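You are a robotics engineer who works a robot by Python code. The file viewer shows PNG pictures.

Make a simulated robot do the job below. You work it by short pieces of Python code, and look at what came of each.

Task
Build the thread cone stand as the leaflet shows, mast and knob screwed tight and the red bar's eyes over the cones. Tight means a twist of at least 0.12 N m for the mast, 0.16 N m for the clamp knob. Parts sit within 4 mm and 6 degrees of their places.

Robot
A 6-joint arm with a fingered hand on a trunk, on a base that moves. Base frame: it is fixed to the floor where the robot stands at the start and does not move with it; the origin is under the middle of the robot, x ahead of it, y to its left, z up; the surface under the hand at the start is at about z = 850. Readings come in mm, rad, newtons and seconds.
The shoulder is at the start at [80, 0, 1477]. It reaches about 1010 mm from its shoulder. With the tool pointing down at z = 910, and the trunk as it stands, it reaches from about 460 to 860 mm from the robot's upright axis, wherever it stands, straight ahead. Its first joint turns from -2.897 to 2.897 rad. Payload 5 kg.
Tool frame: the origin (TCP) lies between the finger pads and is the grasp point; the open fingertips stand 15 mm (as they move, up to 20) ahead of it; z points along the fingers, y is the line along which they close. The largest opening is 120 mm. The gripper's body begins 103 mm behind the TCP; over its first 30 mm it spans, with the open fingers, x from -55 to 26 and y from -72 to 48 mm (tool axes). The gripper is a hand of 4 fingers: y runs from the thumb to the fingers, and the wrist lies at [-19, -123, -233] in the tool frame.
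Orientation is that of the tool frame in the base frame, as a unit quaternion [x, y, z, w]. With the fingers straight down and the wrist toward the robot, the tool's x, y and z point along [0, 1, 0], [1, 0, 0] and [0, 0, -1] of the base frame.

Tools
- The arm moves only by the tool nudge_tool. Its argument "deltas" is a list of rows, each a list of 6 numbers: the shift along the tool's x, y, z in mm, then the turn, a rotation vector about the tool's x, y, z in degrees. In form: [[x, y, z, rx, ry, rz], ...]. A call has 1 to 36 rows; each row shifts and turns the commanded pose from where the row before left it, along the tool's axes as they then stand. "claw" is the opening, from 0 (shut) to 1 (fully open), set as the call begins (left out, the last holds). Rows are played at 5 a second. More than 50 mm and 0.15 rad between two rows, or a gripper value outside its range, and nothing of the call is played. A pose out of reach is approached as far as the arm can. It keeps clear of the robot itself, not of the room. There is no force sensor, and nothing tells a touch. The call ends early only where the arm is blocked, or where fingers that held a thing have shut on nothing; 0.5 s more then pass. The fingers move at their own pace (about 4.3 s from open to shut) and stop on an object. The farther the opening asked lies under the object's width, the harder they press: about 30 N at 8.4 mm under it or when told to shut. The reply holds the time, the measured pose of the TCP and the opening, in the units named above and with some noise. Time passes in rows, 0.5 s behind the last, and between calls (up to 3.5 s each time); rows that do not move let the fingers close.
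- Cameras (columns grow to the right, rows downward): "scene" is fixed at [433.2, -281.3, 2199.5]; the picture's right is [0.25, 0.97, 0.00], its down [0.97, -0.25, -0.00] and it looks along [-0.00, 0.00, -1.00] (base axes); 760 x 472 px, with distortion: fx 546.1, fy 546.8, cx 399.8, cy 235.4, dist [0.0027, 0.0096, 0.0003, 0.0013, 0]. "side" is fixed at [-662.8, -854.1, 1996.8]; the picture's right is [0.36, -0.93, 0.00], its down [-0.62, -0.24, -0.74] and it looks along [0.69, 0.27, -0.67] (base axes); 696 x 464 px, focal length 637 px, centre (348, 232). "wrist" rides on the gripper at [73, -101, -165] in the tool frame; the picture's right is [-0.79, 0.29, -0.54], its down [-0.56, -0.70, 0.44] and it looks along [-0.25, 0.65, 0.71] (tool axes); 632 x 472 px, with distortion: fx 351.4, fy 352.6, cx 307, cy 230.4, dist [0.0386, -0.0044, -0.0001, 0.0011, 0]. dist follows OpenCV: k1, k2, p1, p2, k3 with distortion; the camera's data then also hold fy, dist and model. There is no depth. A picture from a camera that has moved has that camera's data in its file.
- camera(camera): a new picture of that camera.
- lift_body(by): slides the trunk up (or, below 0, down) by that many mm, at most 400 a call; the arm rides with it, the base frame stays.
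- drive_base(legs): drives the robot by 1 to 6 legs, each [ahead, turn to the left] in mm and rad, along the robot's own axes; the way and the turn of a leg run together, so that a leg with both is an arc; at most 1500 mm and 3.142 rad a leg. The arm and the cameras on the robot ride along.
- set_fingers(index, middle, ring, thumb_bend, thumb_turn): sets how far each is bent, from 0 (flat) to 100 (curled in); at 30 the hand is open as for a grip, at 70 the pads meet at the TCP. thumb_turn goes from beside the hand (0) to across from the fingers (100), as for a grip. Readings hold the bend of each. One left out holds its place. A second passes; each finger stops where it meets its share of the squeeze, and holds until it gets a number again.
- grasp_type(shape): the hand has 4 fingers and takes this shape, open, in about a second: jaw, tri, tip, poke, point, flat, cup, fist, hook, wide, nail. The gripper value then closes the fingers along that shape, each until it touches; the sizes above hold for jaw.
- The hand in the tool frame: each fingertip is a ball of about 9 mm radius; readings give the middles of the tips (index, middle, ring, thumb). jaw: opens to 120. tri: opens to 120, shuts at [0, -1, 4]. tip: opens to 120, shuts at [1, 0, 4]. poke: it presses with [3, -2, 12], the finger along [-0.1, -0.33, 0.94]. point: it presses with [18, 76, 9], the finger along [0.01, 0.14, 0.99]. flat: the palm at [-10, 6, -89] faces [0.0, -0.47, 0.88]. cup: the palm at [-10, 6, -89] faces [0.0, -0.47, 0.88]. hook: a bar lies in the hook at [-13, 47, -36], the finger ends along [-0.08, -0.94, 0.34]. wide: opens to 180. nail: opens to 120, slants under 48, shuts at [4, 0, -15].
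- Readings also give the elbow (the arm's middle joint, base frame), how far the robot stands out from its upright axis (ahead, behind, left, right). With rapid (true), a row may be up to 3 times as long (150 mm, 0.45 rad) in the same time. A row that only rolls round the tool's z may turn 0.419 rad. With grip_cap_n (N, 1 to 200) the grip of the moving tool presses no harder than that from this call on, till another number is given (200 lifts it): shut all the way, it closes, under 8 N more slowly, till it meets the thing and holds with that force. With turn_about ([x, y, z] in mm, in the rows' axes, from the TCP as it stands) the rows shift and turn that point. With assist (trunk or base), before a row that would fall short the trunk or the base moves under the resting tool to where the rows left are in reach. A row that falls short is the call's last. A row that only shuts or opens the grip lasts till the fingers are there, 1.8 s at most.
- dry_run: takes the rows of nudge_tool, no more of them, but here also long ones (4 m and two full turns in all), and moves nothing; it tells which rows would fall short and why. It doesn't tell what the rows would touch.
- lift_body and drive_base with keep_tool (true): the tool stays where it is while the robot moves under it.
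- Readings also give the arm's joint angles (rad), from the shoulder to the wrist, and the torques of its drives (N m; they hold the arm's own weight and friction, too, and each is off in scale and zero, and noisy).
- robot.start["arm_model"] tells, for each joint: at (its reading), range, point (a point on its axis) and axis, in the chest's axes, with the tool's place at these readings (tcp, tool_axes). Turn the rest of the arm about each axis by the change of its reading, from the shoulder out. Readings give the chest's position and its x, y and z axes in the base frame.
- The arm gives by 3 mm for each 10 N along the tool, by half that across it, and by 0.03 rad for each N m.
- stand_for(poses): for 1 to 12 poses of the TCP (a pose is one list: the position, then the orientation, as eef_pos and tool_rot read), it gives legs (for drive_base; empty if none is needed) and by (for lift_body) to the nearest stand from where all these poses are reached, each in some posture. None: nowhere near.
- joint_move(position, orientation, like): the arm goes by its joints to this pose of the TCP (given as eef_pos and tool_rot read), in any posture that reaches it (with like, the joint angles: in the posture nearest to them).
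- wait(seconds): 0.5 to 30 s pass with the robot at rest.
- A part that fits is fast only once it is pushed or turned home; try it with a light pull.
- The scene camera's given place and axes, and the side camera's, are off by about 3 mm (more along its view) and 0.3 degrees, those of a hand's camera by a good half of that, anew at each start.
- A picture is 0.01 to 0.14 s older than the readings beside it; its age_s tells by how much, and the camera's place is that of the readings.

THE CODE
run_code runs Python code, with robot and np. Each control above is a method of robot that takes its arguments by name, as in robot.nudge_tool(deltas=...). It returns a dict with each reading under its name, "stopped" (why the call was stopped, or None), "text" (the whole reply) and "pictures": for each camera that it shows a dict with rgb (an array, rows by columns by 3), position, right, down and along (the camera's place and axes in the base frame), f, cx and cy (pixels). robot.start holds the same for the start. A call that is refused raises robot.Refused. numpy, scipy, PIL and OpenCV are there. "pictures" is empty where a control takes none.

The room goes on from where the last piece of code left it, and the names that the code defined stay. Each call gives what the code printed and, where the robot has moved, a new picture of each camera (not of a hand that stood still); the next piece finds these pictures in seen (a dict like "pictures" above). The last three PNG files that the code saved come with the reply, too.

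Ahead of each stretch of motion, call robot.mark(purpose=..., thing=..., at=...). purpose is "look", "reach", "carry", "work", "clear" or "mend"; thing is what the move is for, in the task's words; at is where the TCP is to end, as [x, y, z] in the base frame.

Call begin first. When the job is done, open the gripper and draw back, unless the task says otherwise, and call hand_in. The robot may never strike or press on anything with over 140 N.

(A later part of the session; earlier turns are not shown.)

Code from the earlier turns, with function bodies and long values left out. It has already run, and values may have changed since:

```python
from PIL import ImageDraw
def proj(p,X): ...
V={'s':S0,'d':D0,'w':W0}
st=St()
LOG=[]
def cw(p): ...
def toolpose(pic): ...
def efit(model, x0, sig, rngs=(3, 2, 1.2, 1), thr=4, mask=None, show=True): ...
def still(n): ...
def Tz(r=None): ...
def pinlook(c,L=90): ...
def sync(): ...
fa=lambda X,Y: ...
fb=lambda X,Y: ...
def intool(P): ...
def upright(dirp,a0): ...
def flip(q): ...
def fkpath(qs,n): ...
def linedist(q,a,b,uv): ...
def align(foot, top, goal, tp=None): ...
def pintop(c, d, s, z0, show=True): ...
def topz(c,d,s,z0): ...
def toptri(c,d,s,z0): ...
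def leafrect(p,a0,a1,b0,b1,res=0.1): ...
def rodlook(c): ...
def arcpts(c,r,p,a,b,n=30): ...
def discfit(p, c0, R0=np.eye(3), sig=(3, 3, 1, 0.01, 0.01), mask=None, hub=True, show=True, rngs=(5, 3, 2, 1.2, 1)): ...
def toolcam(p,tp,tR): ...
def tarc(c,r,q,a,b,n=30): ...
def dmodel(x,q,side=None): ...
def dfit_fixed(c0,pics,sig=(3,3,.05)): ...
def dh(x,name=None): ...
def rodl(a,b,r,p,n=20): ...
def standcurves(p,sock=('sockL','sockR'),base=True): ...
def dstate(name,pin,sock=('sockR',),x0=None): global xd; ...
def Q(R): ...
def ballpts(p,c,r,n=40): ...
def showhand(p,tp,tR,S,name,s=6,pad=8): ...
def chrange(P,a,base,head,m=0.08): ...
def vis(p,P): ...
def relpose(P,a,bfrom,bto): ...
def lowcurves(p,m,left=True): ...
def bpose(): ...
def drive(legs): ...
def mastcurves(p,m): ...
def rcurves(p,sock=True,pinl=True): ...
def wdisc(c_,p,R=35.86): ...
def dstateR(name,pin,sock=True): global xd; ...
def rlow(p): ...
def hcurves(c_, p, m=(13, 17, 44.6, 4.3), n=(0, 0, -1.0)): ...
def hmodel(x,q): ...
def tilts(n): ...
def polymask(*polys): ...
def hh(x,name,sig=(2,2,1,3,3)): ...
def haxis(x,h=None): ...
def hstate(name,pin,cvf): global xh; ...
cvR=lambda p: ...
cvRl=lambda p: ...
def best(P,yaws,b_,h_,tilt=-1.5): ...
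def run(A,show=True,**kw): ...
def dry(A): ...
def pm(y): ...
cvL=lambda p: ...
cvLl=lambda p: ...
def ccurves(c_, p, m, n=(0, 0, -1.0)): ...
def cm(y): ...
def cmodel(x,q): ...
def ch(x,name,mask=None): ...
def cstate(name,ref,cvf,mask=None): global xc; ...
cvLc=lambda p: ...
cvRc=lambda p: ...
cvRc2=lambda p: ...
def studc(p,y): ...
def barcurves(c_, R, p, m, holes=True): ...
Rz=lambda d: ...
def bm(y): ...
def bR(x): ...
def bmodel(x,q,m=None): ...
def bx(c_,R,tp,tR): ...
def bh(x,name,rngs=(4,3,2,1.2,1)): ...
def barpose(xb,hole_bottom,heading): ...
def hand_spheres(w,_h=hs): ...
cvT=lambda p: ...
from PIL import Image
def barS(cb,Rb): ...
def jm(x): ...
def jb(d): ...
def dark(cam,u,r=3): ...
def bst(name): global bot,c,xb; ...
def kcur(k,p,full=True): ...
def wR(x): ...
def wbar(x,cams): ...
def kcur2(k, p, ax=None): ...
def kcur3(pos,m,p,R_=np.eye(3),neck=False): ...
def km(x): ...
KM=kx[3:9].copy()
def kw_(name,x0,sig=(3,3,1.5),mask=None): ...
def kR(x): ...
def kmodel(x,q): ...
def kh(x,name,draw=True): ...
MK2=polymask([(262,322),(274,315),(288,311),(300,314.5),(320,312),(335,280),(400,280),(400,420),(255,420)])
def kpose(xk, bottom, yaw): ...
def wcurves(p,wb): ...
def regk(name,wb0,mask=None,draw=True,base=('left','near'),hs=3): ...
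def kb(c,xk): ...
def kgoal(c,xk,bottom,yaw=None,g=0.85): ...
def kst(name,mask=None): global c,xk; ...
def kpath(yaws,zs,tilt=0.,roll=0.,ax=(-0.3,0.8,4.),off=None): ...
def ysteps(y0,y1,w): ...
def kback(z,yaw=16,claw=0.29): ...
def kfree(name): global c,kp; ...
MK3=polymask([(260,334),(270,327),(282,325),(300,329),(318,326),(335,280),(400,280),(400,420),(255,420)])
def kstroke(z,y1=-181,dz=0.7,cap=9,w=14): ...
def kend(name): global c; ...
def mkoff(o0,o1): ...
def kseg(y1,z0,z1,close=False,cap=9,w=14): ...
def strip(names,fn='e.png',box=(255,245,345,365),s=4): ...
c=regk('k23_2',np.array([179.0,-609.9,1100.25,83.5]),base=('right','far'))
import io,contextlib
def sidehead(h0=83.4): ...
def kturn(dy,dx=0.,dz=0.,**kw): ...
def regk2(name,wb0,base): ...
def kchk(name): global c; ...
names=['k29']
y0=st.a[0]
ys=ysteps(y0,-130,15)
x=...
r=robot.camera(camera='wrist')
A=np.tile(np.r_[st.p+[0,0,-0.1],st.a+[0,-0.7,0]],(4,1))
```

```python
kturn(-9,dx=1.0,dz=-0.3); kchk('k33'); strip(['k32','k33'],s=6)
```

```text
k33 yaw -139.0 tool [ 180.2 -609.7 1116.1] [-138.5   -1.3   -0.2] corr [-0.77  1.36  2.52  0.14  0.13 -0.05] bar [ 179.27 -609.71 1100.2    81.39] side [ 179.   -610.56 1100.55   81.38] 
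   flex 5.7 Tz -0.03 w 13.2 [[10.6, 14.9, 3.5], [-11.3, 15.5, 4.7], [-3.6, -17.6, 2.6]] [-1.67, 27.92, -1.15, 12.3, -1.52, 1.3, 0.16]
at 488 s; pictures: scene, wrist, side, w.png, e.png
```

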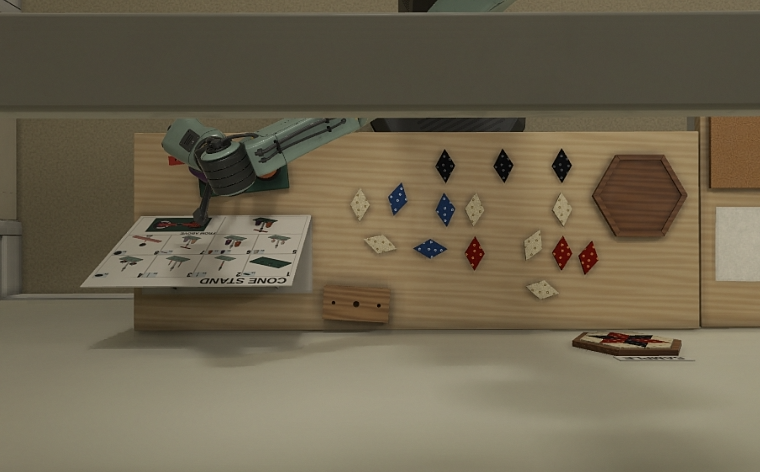

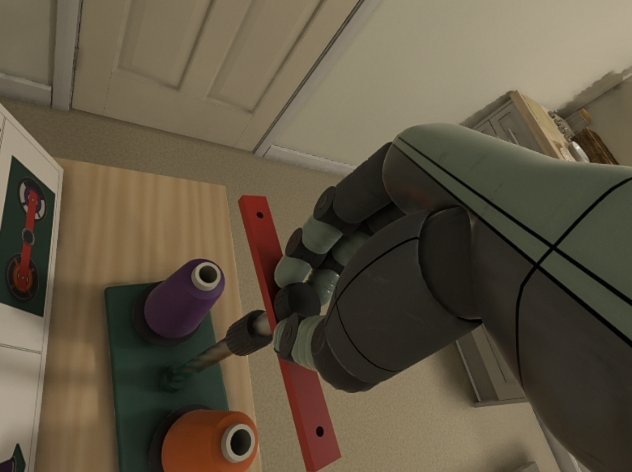

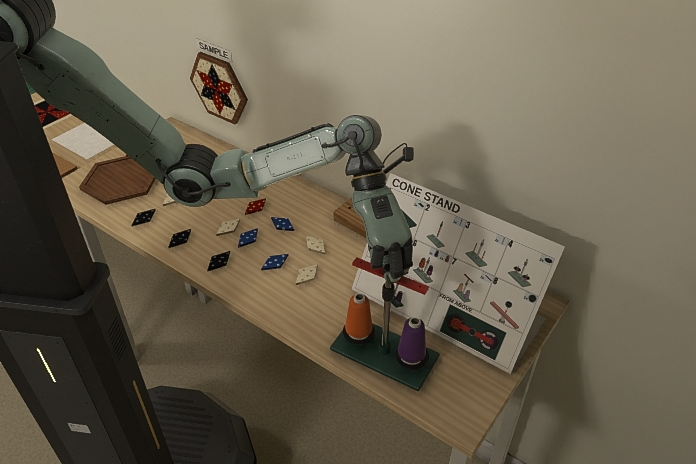

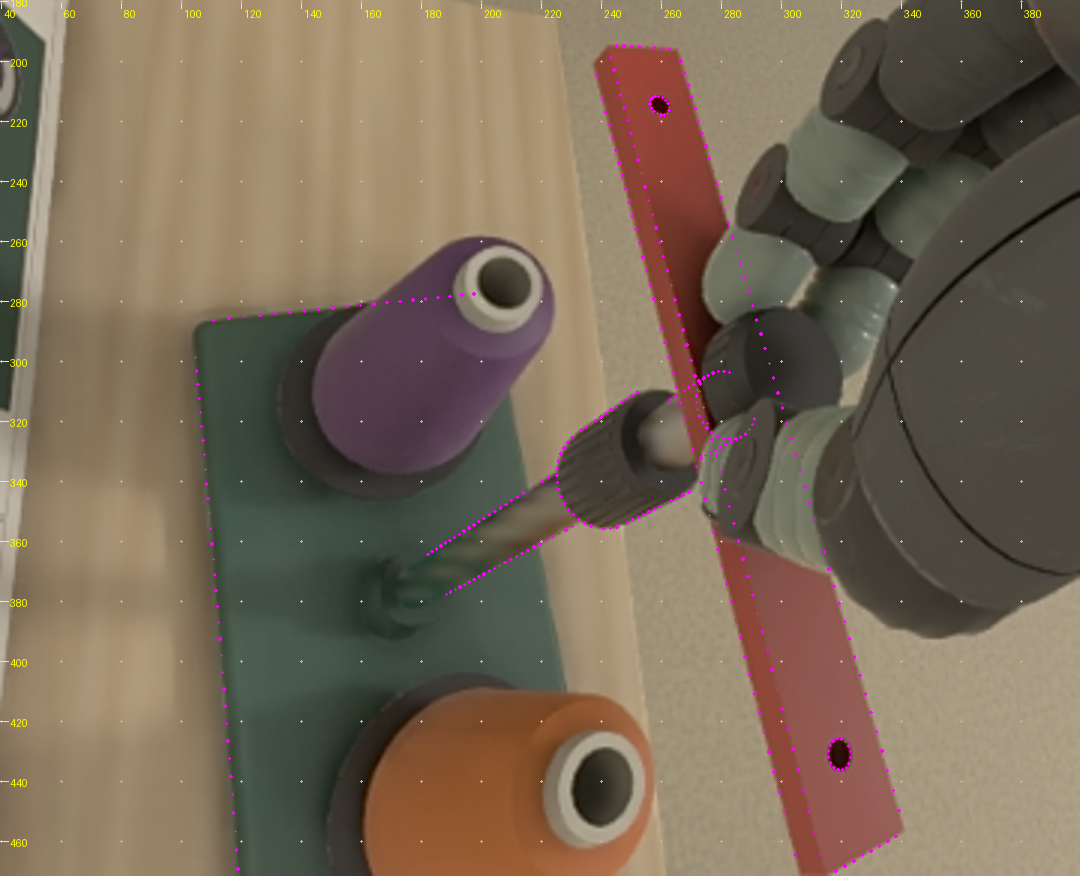

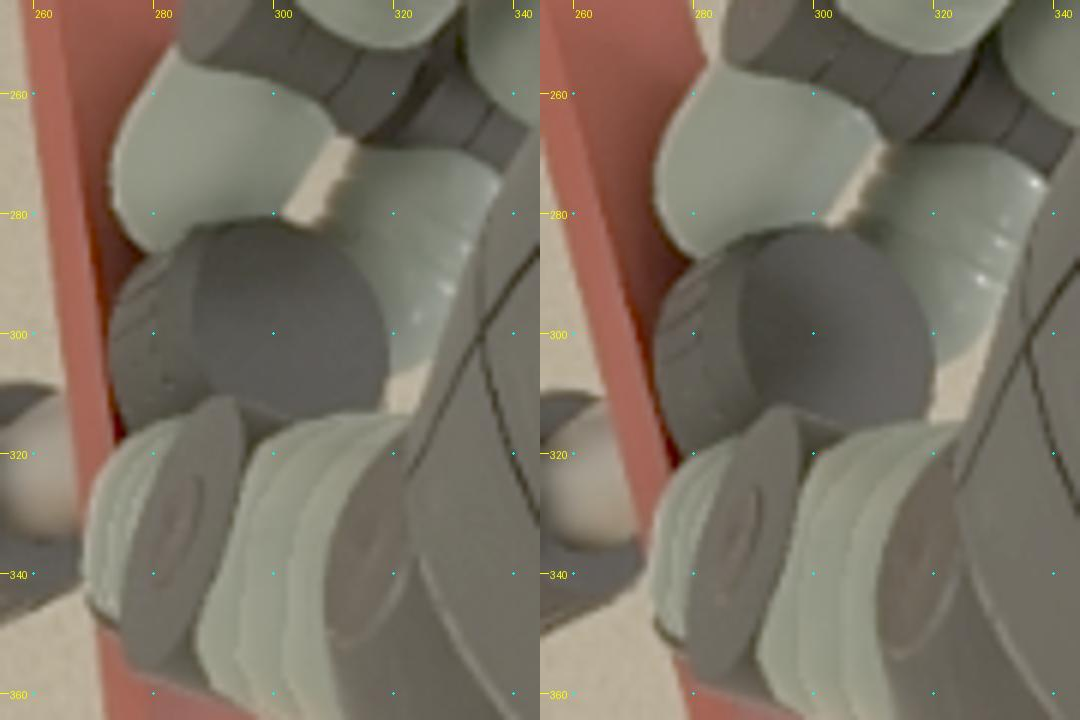

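```python
kturn(-9,dx=0.8,dz=-0.2); kchk('k34'); strip(['k32','k33','k34'],s=5)
```

```text
k34 yaw -148.0 tool [ 181.  -610.8 1116.1] [-147.4   -1.4    0. ] corr [-0.16 -0.   -0.1   0.24  0.22 -0.06] bar [ 179.19 -609.79 1100.24   80.85] side [ 178.58 -610.52 1100.52   80.81] 
   flex 4.9 Tz 0.06 w 13.4 [[10.6, 14.9, 3.5], [-13.1, 15.8, 5.2], [-4.1, -18.0, 3.3]] [0.69, 29.14, -1.36, 11.88, -2.14, 0.98, 0.23]
at 488 s; pictures: scene, wrist, side, w.png, e.png
```

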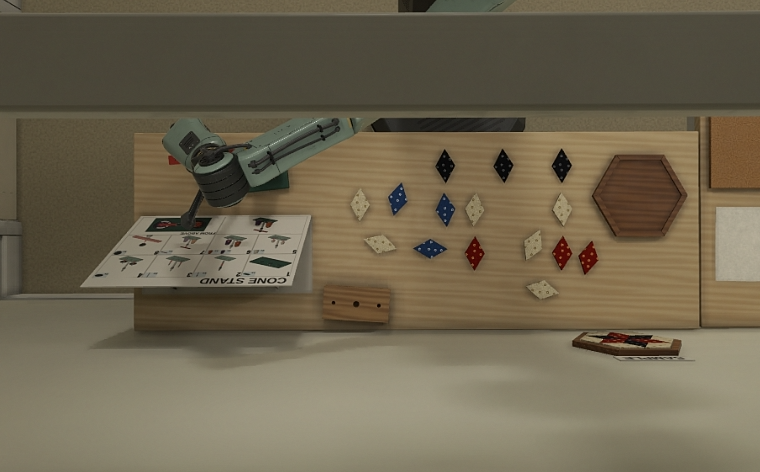

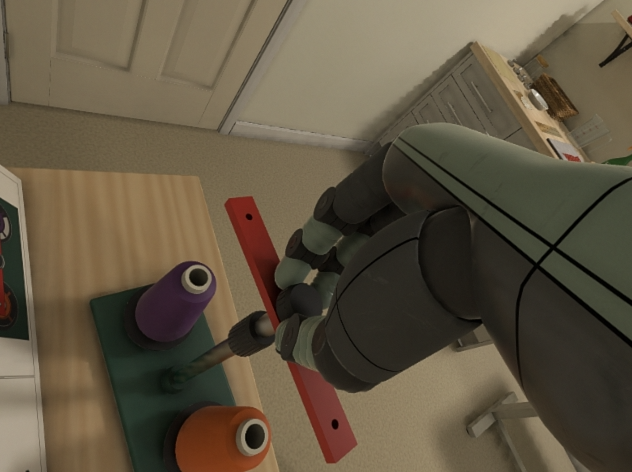

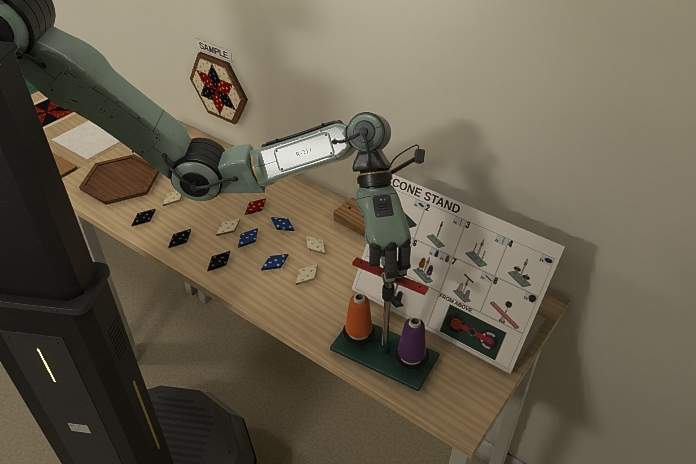

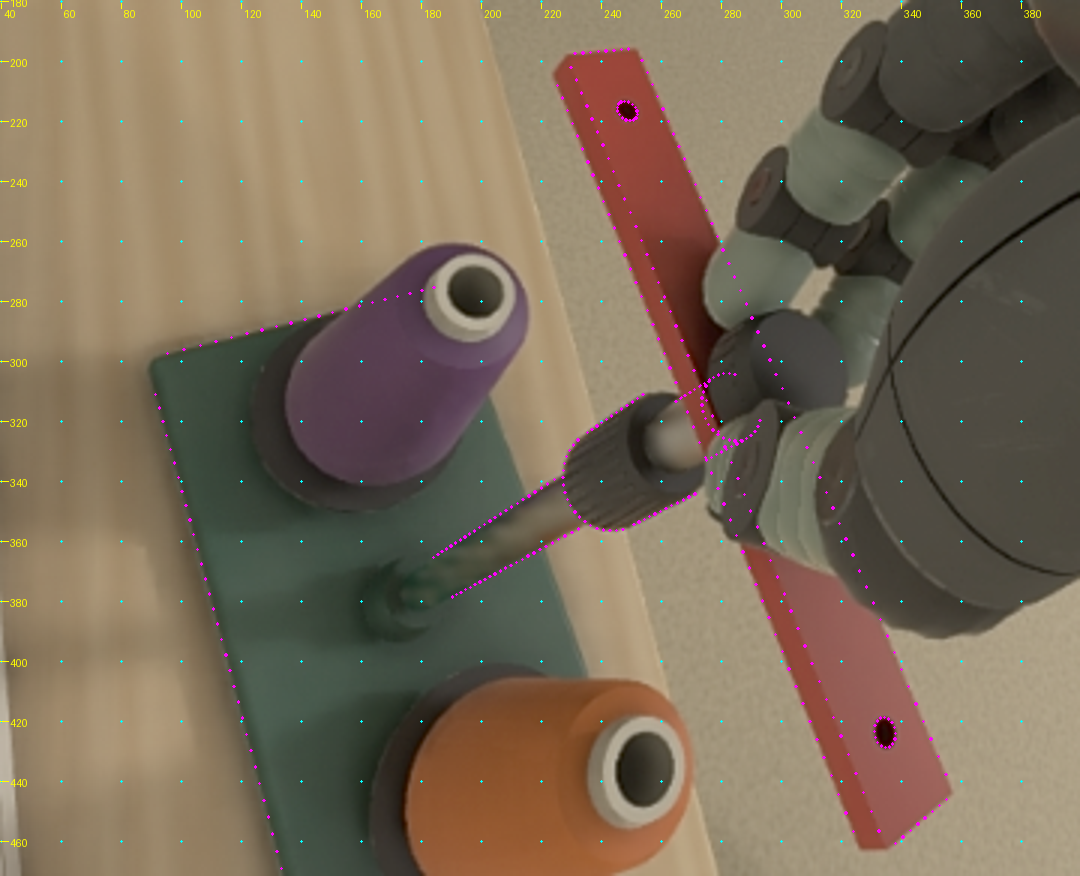

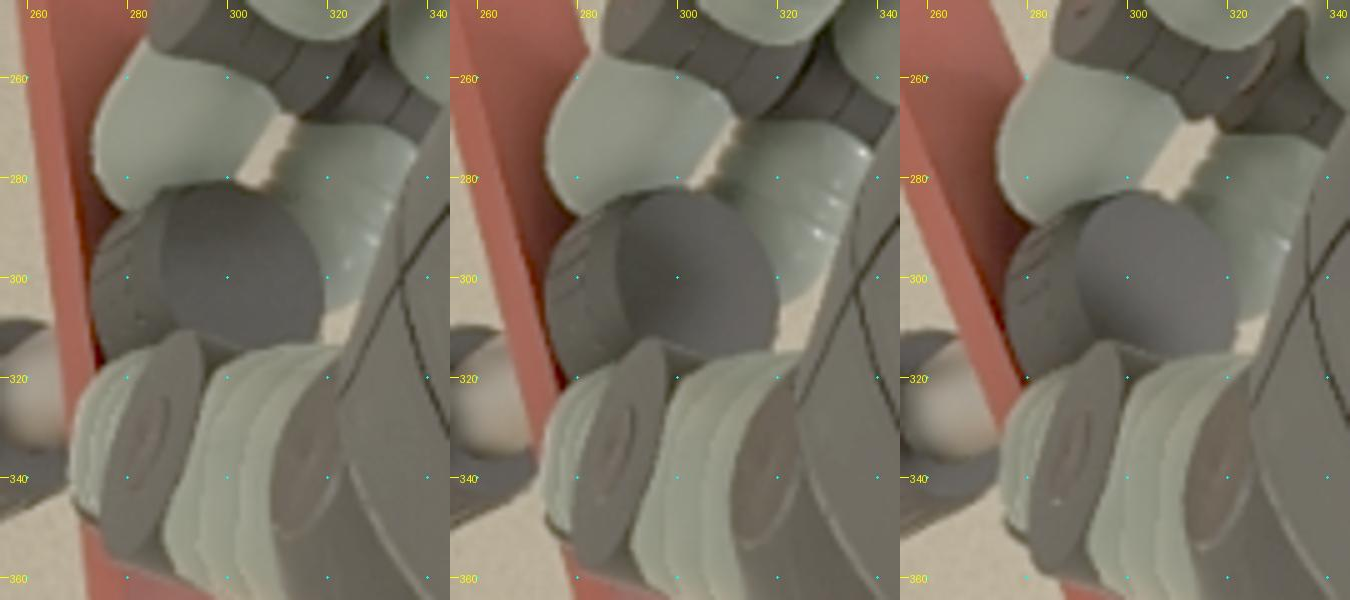

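```python
for e in LOG:
    r=e[2]
    if 106<r['clock']<113:
        t=np.array(r['fingertips']); print(e[1][0],round(Tz(r),2),round(np.degrees(np.arctan2((t[0,0]+t[1,0])/2-t[3,0],(t[0,1]+t[1,1])/2-t[3,1])),1),t[[0,1,3],:2].tolist(),r['joint torques'])
kturn(-8,dx=0.3,dz=-0.2); kchk('k35'); strip(['k32','k33','k34','k35'],s=4)
```

```text
-105.0 -0.23 0.6 [[12.0, 25.5], [-10.9, 25.1], [0.0, -26.5]] [-0.83, 20.42, -0.98, 11.54, -0.89, 1.23, -0.14]
-105.0 -0.11 0.1 [[10.8, 15.8], [-11.7, 12.1], [-0.5, -17.9]] [0.04, 20.85, -0.86, 11.32, -1.05, 1.36, -0.04]
-114.0 0.01 7.4 [[15.3, 15.6], [-11.2, 11.6], [-2.1, -18.2]] [-2.07, 21.93, -0.44, 11.42, -0.5, 1.75, 0.23]
-123.0 0.06 11.9 [[13.9, 13.7], [-10.9, 12.7], [-4.8, -16.7]] [-2.35, 23.2, -0.33, 12.19, -0.3, 2.02, 0.38]
-135.0 0.12 12.3 [[13.1, 12.6], [-13.4, 10.9], [-6.2, -16.0]] [-1.81, 24.15, -0.45, 11.69, -1.19, 1.58, 0.36]
-135.0 0.13 11.3 [[12.4, 14.0], [-13.4, 10.9], [-6.2, -16.0]] [-1.0, 23.99, -0.66, 12.44, -1.31, 1.69, 0.38]
-135.0 0.09 12.2 [[12.4, 14.0], [-13.4, 10.9], [-6.6, -15.8]] [-1.36, 23.72, -0.94, 12.2, -1.29, 1.81, 0.37]
k35 yaw -156.0 tool [ 180.9 -610.9 1116.5] [-155.    -1.4    0. ] corr [ 0.35  0.28  1.24  0.22  0.08 -0.1 ] bar [ 179.28 -609.85 1100.27   80.53] side [ 178.94 -610.46 1100.55   80.63] 
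   flex 2.5 Tz -0.02 w 13.5 [[10.6, 14.9, 3.5], [-13.8, 15.9, 3.5], [-3.1, -18.5, 2.8]] [-1.02, 29.93, -0.83, 12.85, -2.34, 0.65, 0.15]
at 490 s; pictures: scene, wrist, side, w.png, e.png
```

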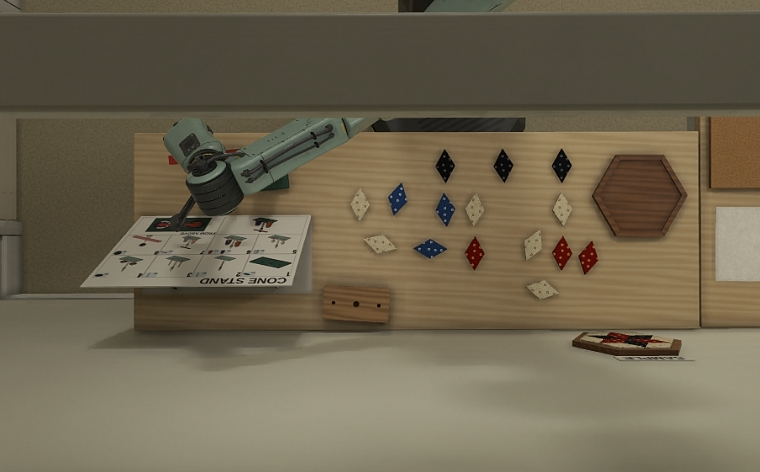

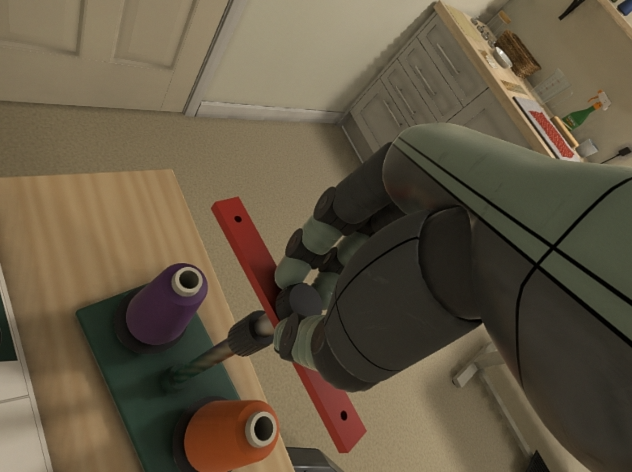

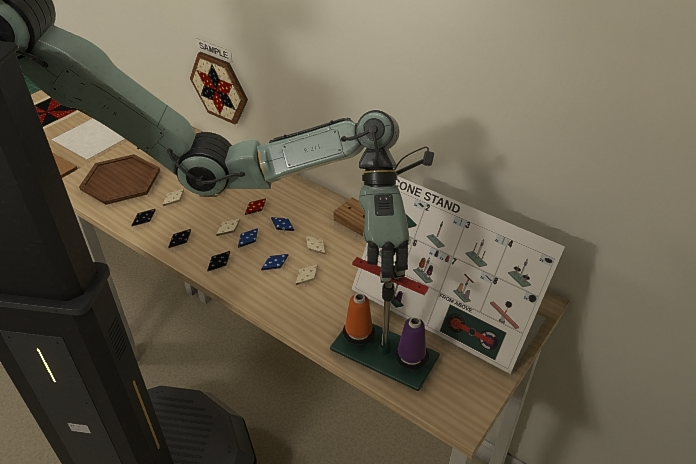

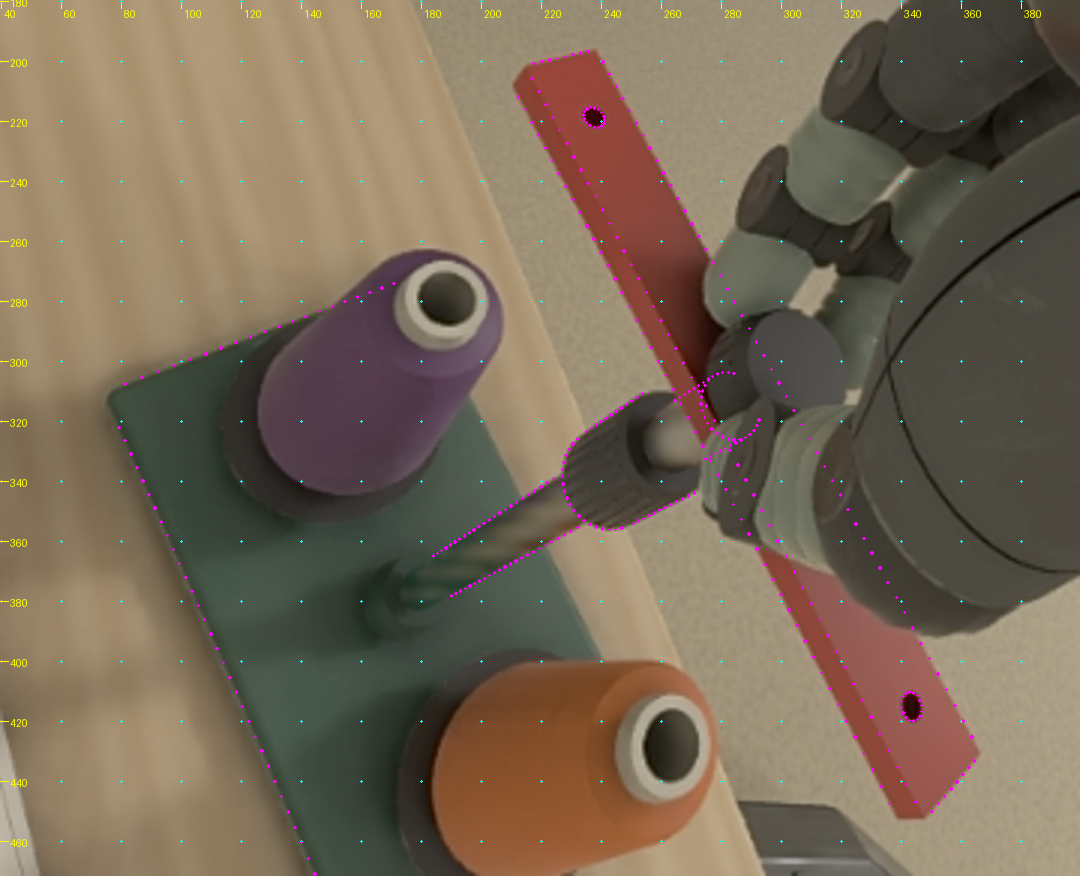

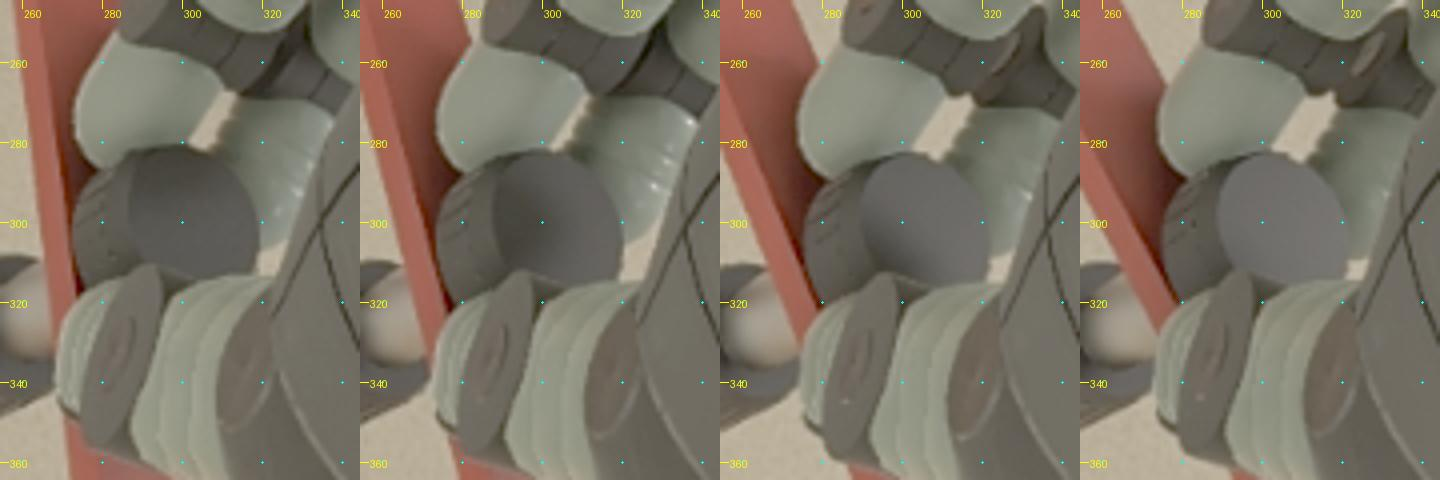

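```python
from scipy.ndimage import map_coordinates, gaussian_filter1d
def unwrap(name):
    with contextlib.redirect_stdout(io.StringIO()): x=kh(np.array([-1,0.5,3.8,0.7,0]),name,False)
    p=cw(V[name]); tp,tR=toolpose(V[name]); q=toolcam(p,tp,tR)
    # refit with the axis held upright in the world
    up=tR.T@[0,0,1.]; e1=np.array([1.,0,0]); e1-=up*(up@e1); e1/=np.linalg.norm(e1); R_=np.c_[e1,np.cross(up,e1),up]
    pos=efit(lambda y:[(q,proj(q,k)) for k in kcur3(y,KM,q,R_)],x[:3]-up*12,np.array([1,1,1.]),mask=MK2,rngs=(2,1.2,1),thr=1.0,show=False)
    th=np.radians(np.arange(-60,141,0.5)); hs_=np.linspace(15.5,6,40)
    P=np.stack([13*np.cos(th)[None]+0*hs_[:,None],13*np.sin(th)[None]+0*hs_[:,None],hs_[:,None]+0*th[None]],-1).reshape(-1,3)@R_.T+pos
    uv=proj(q,P); g=p['rgb'].astype(float).mean(2); im=map_coordinates(g,[uv[:,1],uv[:,0]],order=3).reshape(len(hs_),-1)
    return im,pos
def showun(names):
    ims=[]
    for n in names:
        im,pos=unwrap(n); print(n,pos.round(2)); d=im-gaussian_filter1d(im,12,axis=1); ims+= [np.clip(128+d*22,0,255),np.full((3,im.shape[1]),255.)]
    M=Image.fromarray(np.vstack(ims).astype(np.uint8)); M=M.resize((M.width*3,M.height*3),Image.BICUBIC).convert('RGB'); d=ImageDraw.Draw(M)
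    for a in range(-60,141,10): d.text(((a+60)*6,0),str(a),fill=(255,255,0)); d.line([((a+60)*6,10),((a+60)*6,16)],fill=(255,255,0))
    M.save('u.png')
showun(['k31','k32','k33','k34','k35'])
```

```text
k31 [-0.11  0.46 15.91]
k32 [-0.51  0.62 15.18]
k33 [-1.42  0.24 15.41]
k34 [-2.63  0.35 14.99]
k35 [-2.44  0.57 15.43]
at 490 s; pictures: u.png
```

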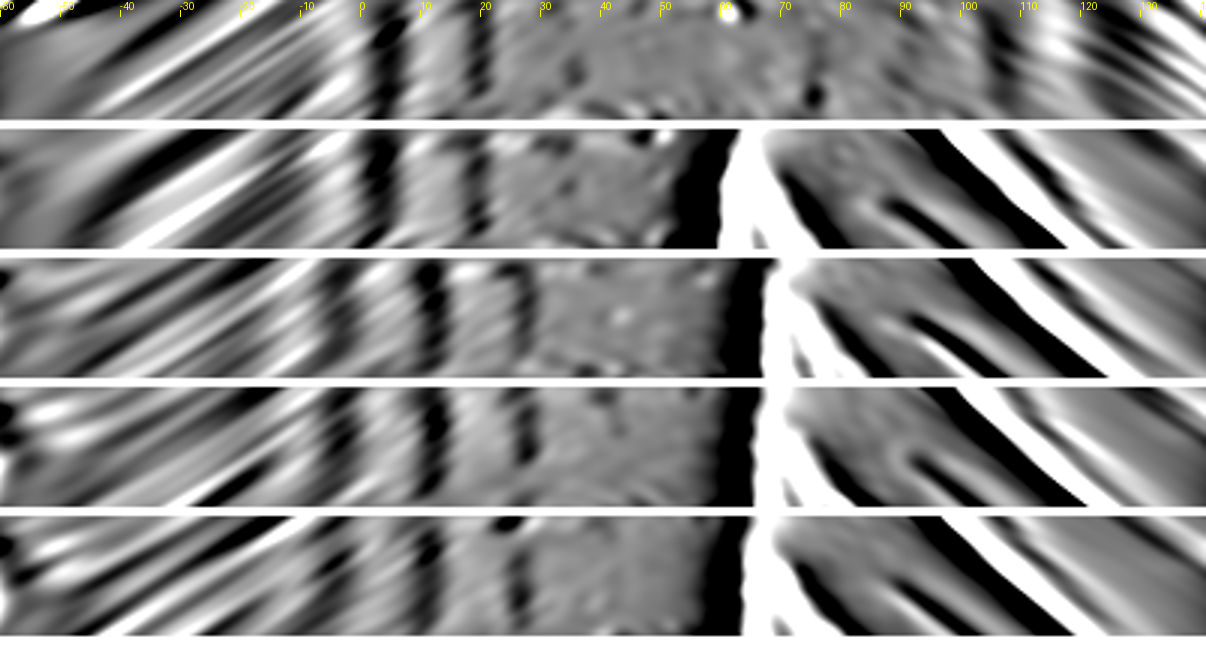

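```python
showun(['k26','k27_0','k27_1','k27_2','k27_3','k29','k30_0','k30_1'])
```

```text
k26 [-0.65  1.07 17.67]
k27_0 [-0.8  -0.18 16.37]
k27_1 [-0.81 -0.19 16.73]
k27_2 [-1.02  0.08 16.9 ]
k27_3 [-0.93 -0.08 16.76]
k29 [-0.94 -0.27 15.94]
k30_0 [-1.37  0.08 16.26]
k30_1 [-1.14  0.44 16.03]
at 490 s; pictures: u.png
```

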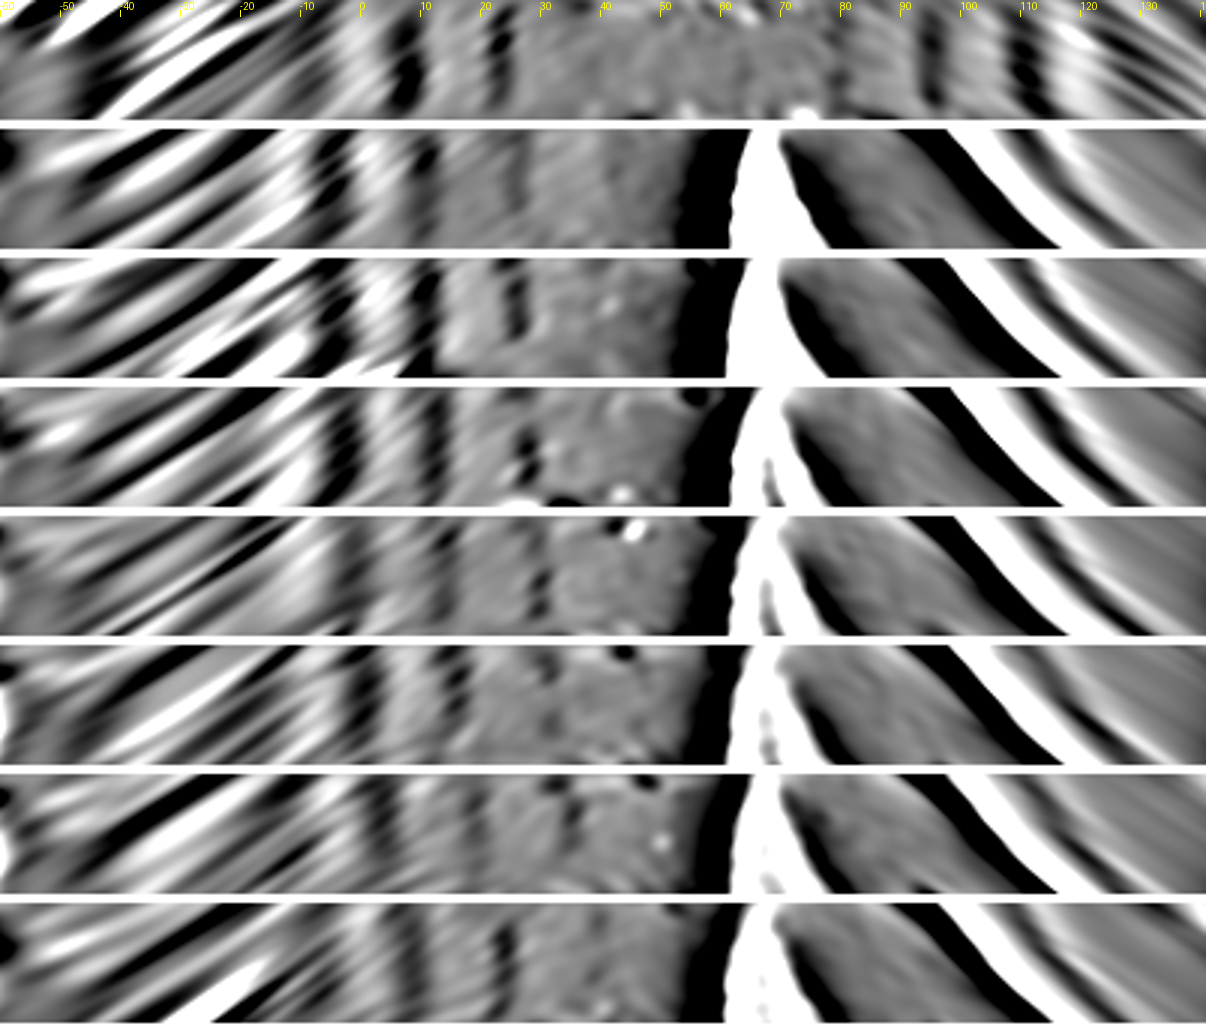

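```python
kturn(-12,dx=0,dz=-0.3); kchk('k36'); showun(['k32','k35','k36']); strip(['k32','k35','k36'],s=4)
```

```text
k36 yaw -168.0 tool [ 180.6 -611.7 1116.4] [-167.2   -1.4    0.2] corr [-0.13 -0.02  1.78  0.16  0.09  0.03] bar [ 179.16 -609.92 1100.25   80.38] side [ 178.9  -610.43 1100.53   80.45] 
   flex 5.3 Tz 0.03 w 13.8 [[10.6, 14.9, 3.5], [-13.1, 16.2, 5.8], [-4.4, -18.2, 3.2]] [-1.95, 30.21, -0.68, 11.49, -1.92, 0.39, 0.21]
k32 [-0.51  0.62 15.18]
k35 [-2.44  0.57 15.43]
k36 [-2.36 -0.36 13.9 ]
at 490 s; pictures: scene, wrist, side, w.png, u.png, e.png
```

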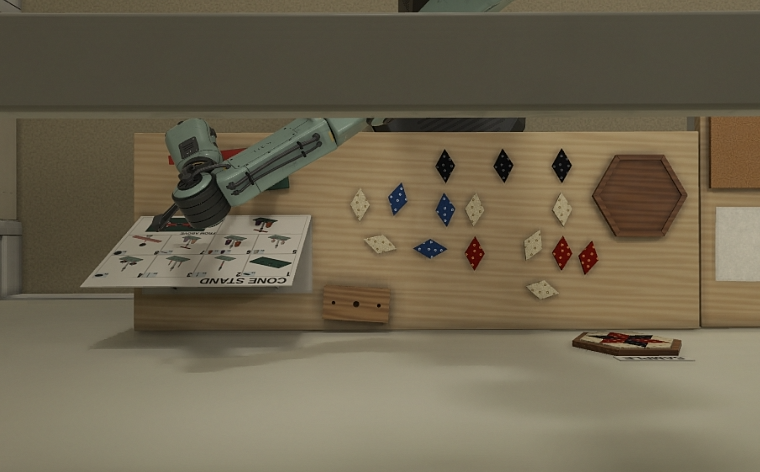

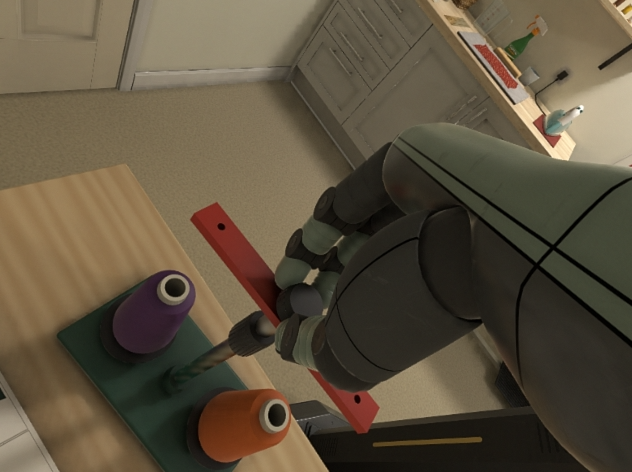

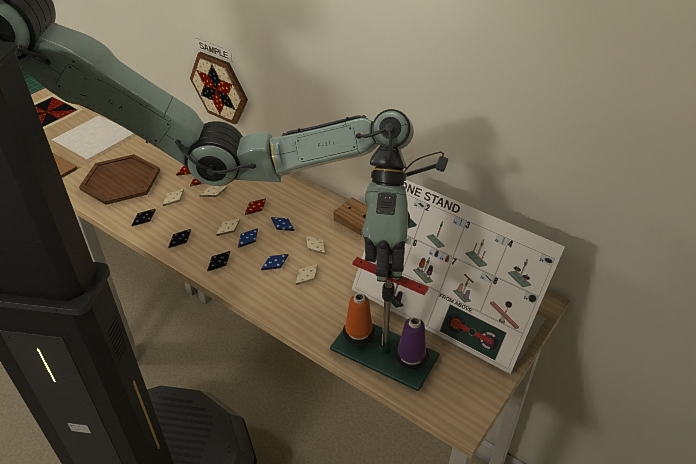

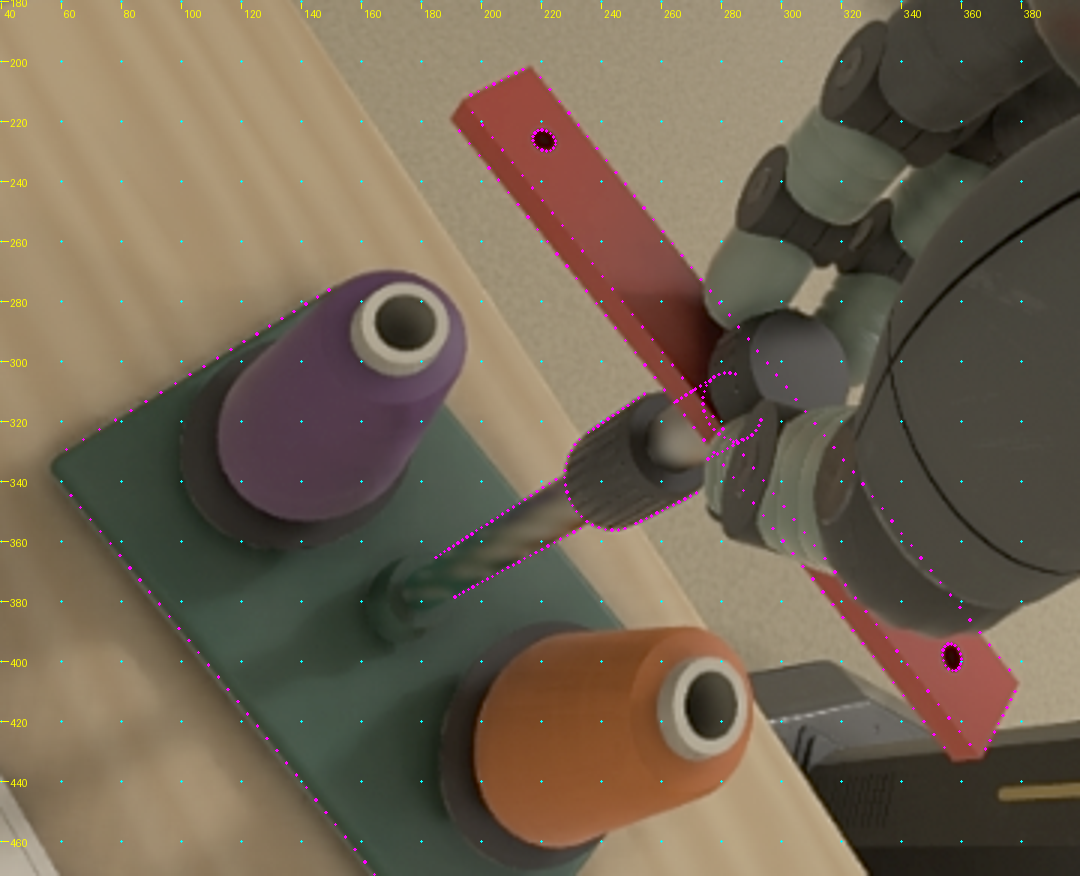

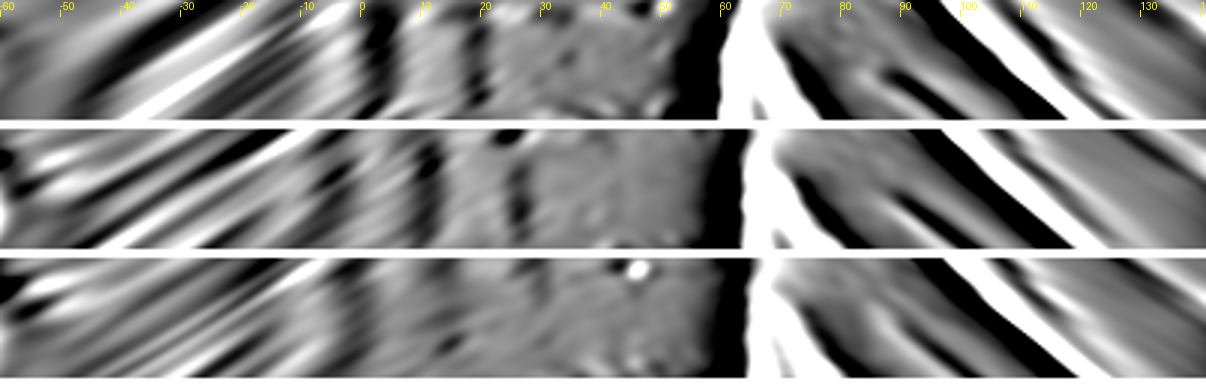

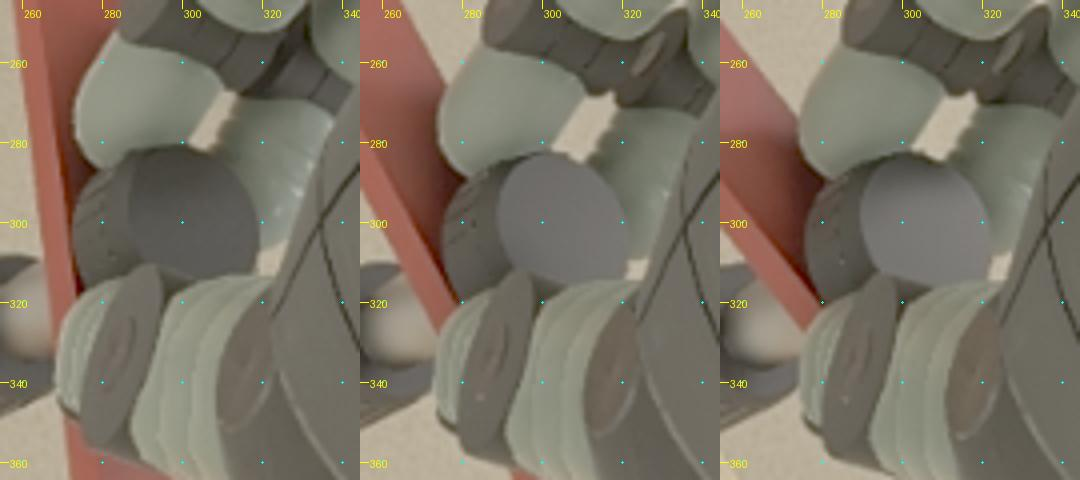

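```python
kturn(-13,dx=0.3,dz=-0.3); kchk('k37'); showun(['k32','k35','k36','k37']); strip(['k32','k36','k37'],s=4)
D=[]
for e in LOG:
    r=e[2]
    if r['clock']>395: D.append([r['clock'],e[1][0],Tz(r),r['gripper_width'],*r['joint torques'][4:]])
D=np.array(D); print(D[np.argsort(D[:,1])].round(2))
```

```text
k37 yaw -181.0 tool [ 179.3 -612.9 1116.1] [-180.    -1.3    0.3] corr [ 0.21 -0.43  1.62  0.04 -0.01 -0.1 ] bar [ 179.12 -609.94 1100.28   80.47] side [ 179.03 -610.28 1100.56   80.62] 
   flex -9.4 Tz 0.03 w 13.7 [[10.5, 12.8, 3.7], [-12.5, 18.1, 4.6], [4.4, -17.3, 3.9]] [-3.35, 30.75, -0.71, 10.85, -1.4, -0.62, 0.07]
k32 [-0.51  0.62 15.18]
k35 [-2.44  0.57 15.43]
k36 [-2.36 -0.36 13.9 ]
k37 [-1.19 -0.55 14.5 ]
[[ 432.6  -181.     -0.27   19.3    -1.48    0.04   -0.08]
 [ 441.4  -181.     -0.22   19.3    -1.43    0.39    0.01]
 [ 422.9  -181.     -0.33   16.3    -2.28    1.1     0.11]
 [ 413.   -181.     -0.28   16.6    -2.08    1.2     0.15]
 [ 466.3  -181.     -0.26   16.3    -1.59   -0.02   -0.07]
 [ 453.1  -181.     -0.31   16.4    -1.52    0.01   -0.11]
 [ 491.4  -181.      0.03   13.7    -1.4    -0.62    0.07]
 [ 481.1  -181.     -0.02   17.2    -1.38   -1.33   -0.08]
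 [ 405.2  -176.     -0.21   17.5    -2.01    0.75    0.11]
 [ 490.3  -168.      0.03   13.8    -1.92    0.39    0.21]
 [ 480.   -168.     -0.19   17.5    -1.74   -0.05   -0.07]
 [ 489.6  -156.     -0.02   13.5    -2.34    0.65    0.15]
 [ 479.2  -155.     -0.19   17.9    -1.8     0.26   -0.09]
 [ 488.4  -148.      0.06   13.4    -2.14    0.98    0.23]
 [ 478.5  -145.     -0.21   17.8    -2.09    0.64   -0.1 ]
 [ 477.9  -141.     -0.14   17.7    -1.86    0.91   -0.01]
 [ 487.5  -139.     -0.03   13.2    -1.52    1.3     0.16]
 [ 464.9  -132.     -0.28   16.3    -1.2     1.46   -0.06]
 [ 486.6  -130.     -0.24   14.4    -1.54    1.51   -0.04]
 [ 484.6  -130.     -0.09   37.5    -1.32    1.04    0.02]
 [ 451.5  -124.     -0.15   16.9    -0.86    1.54    0.06]
 [ 476.6  -102.     -0.2    17.4    -0.78    1.52   -0.09]
 [ 463.5   -83.     -0.16   16.5    -0.26    1.89   -0.05]
 [ 475.3   -63.      0.02   17.3     0.3     1.35    0.08]
 [ 449.9   -62.     -0.2    17.7     0.64    1.43   -0.06]
 [ 462.1   -34.     -0.16   16.3     1.17    1.03   -0.04]
 [ 473.6   -24.     -0.2    18.3     0.6     0.72   -0.17]
 [ 395.4     7.95   -0.21   16.7     0.72   -0.23   -0.1 ]
 [ 396.4     7.95   -0.15   16.7     0.81   -0.25   -0.04]
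 [ 398.7     7.95   -0.21   16.7     0.85   -0.1    -0.12]
 [ 399.4     7.95   -0.24   16.7     0.83   -0.19   -0.13]
 [ 397.4     7.95   -0.29   16.7     0.76   -0.08   -0.2 ]
 [ 399.9     7.95   -0.25   16.7     0.73    0.04   -0.19]
 [ 397.8     7.95   -0.13   16.7     0.77   -0.16   -0.04]
 [ 446.     16.     -0.03   37.1     0.8    -0.33    0.06]
 [ 458.4    16.     -0.09   35.6     0.72   -0.42    0.02]
 [ 417.6    16.     -0.06   36.1     0.61   -0.26    0.02]
 [ 408.9    16.     -0.03   34.7     0.67   -0.15    0.03]
 [ 427.4    16.     -0.17   35.2     0.66   -0.25   -0.08]
 [ 437.2    16.     -0.09   35.5     0.62   -0.23   -0.02]
 [ 471.5    16.     -0.23   37.3     0.84   -0.25   -0.13]]
at 491 s; pictures: scene, wrist, side, w.png, u.png, e.png
```

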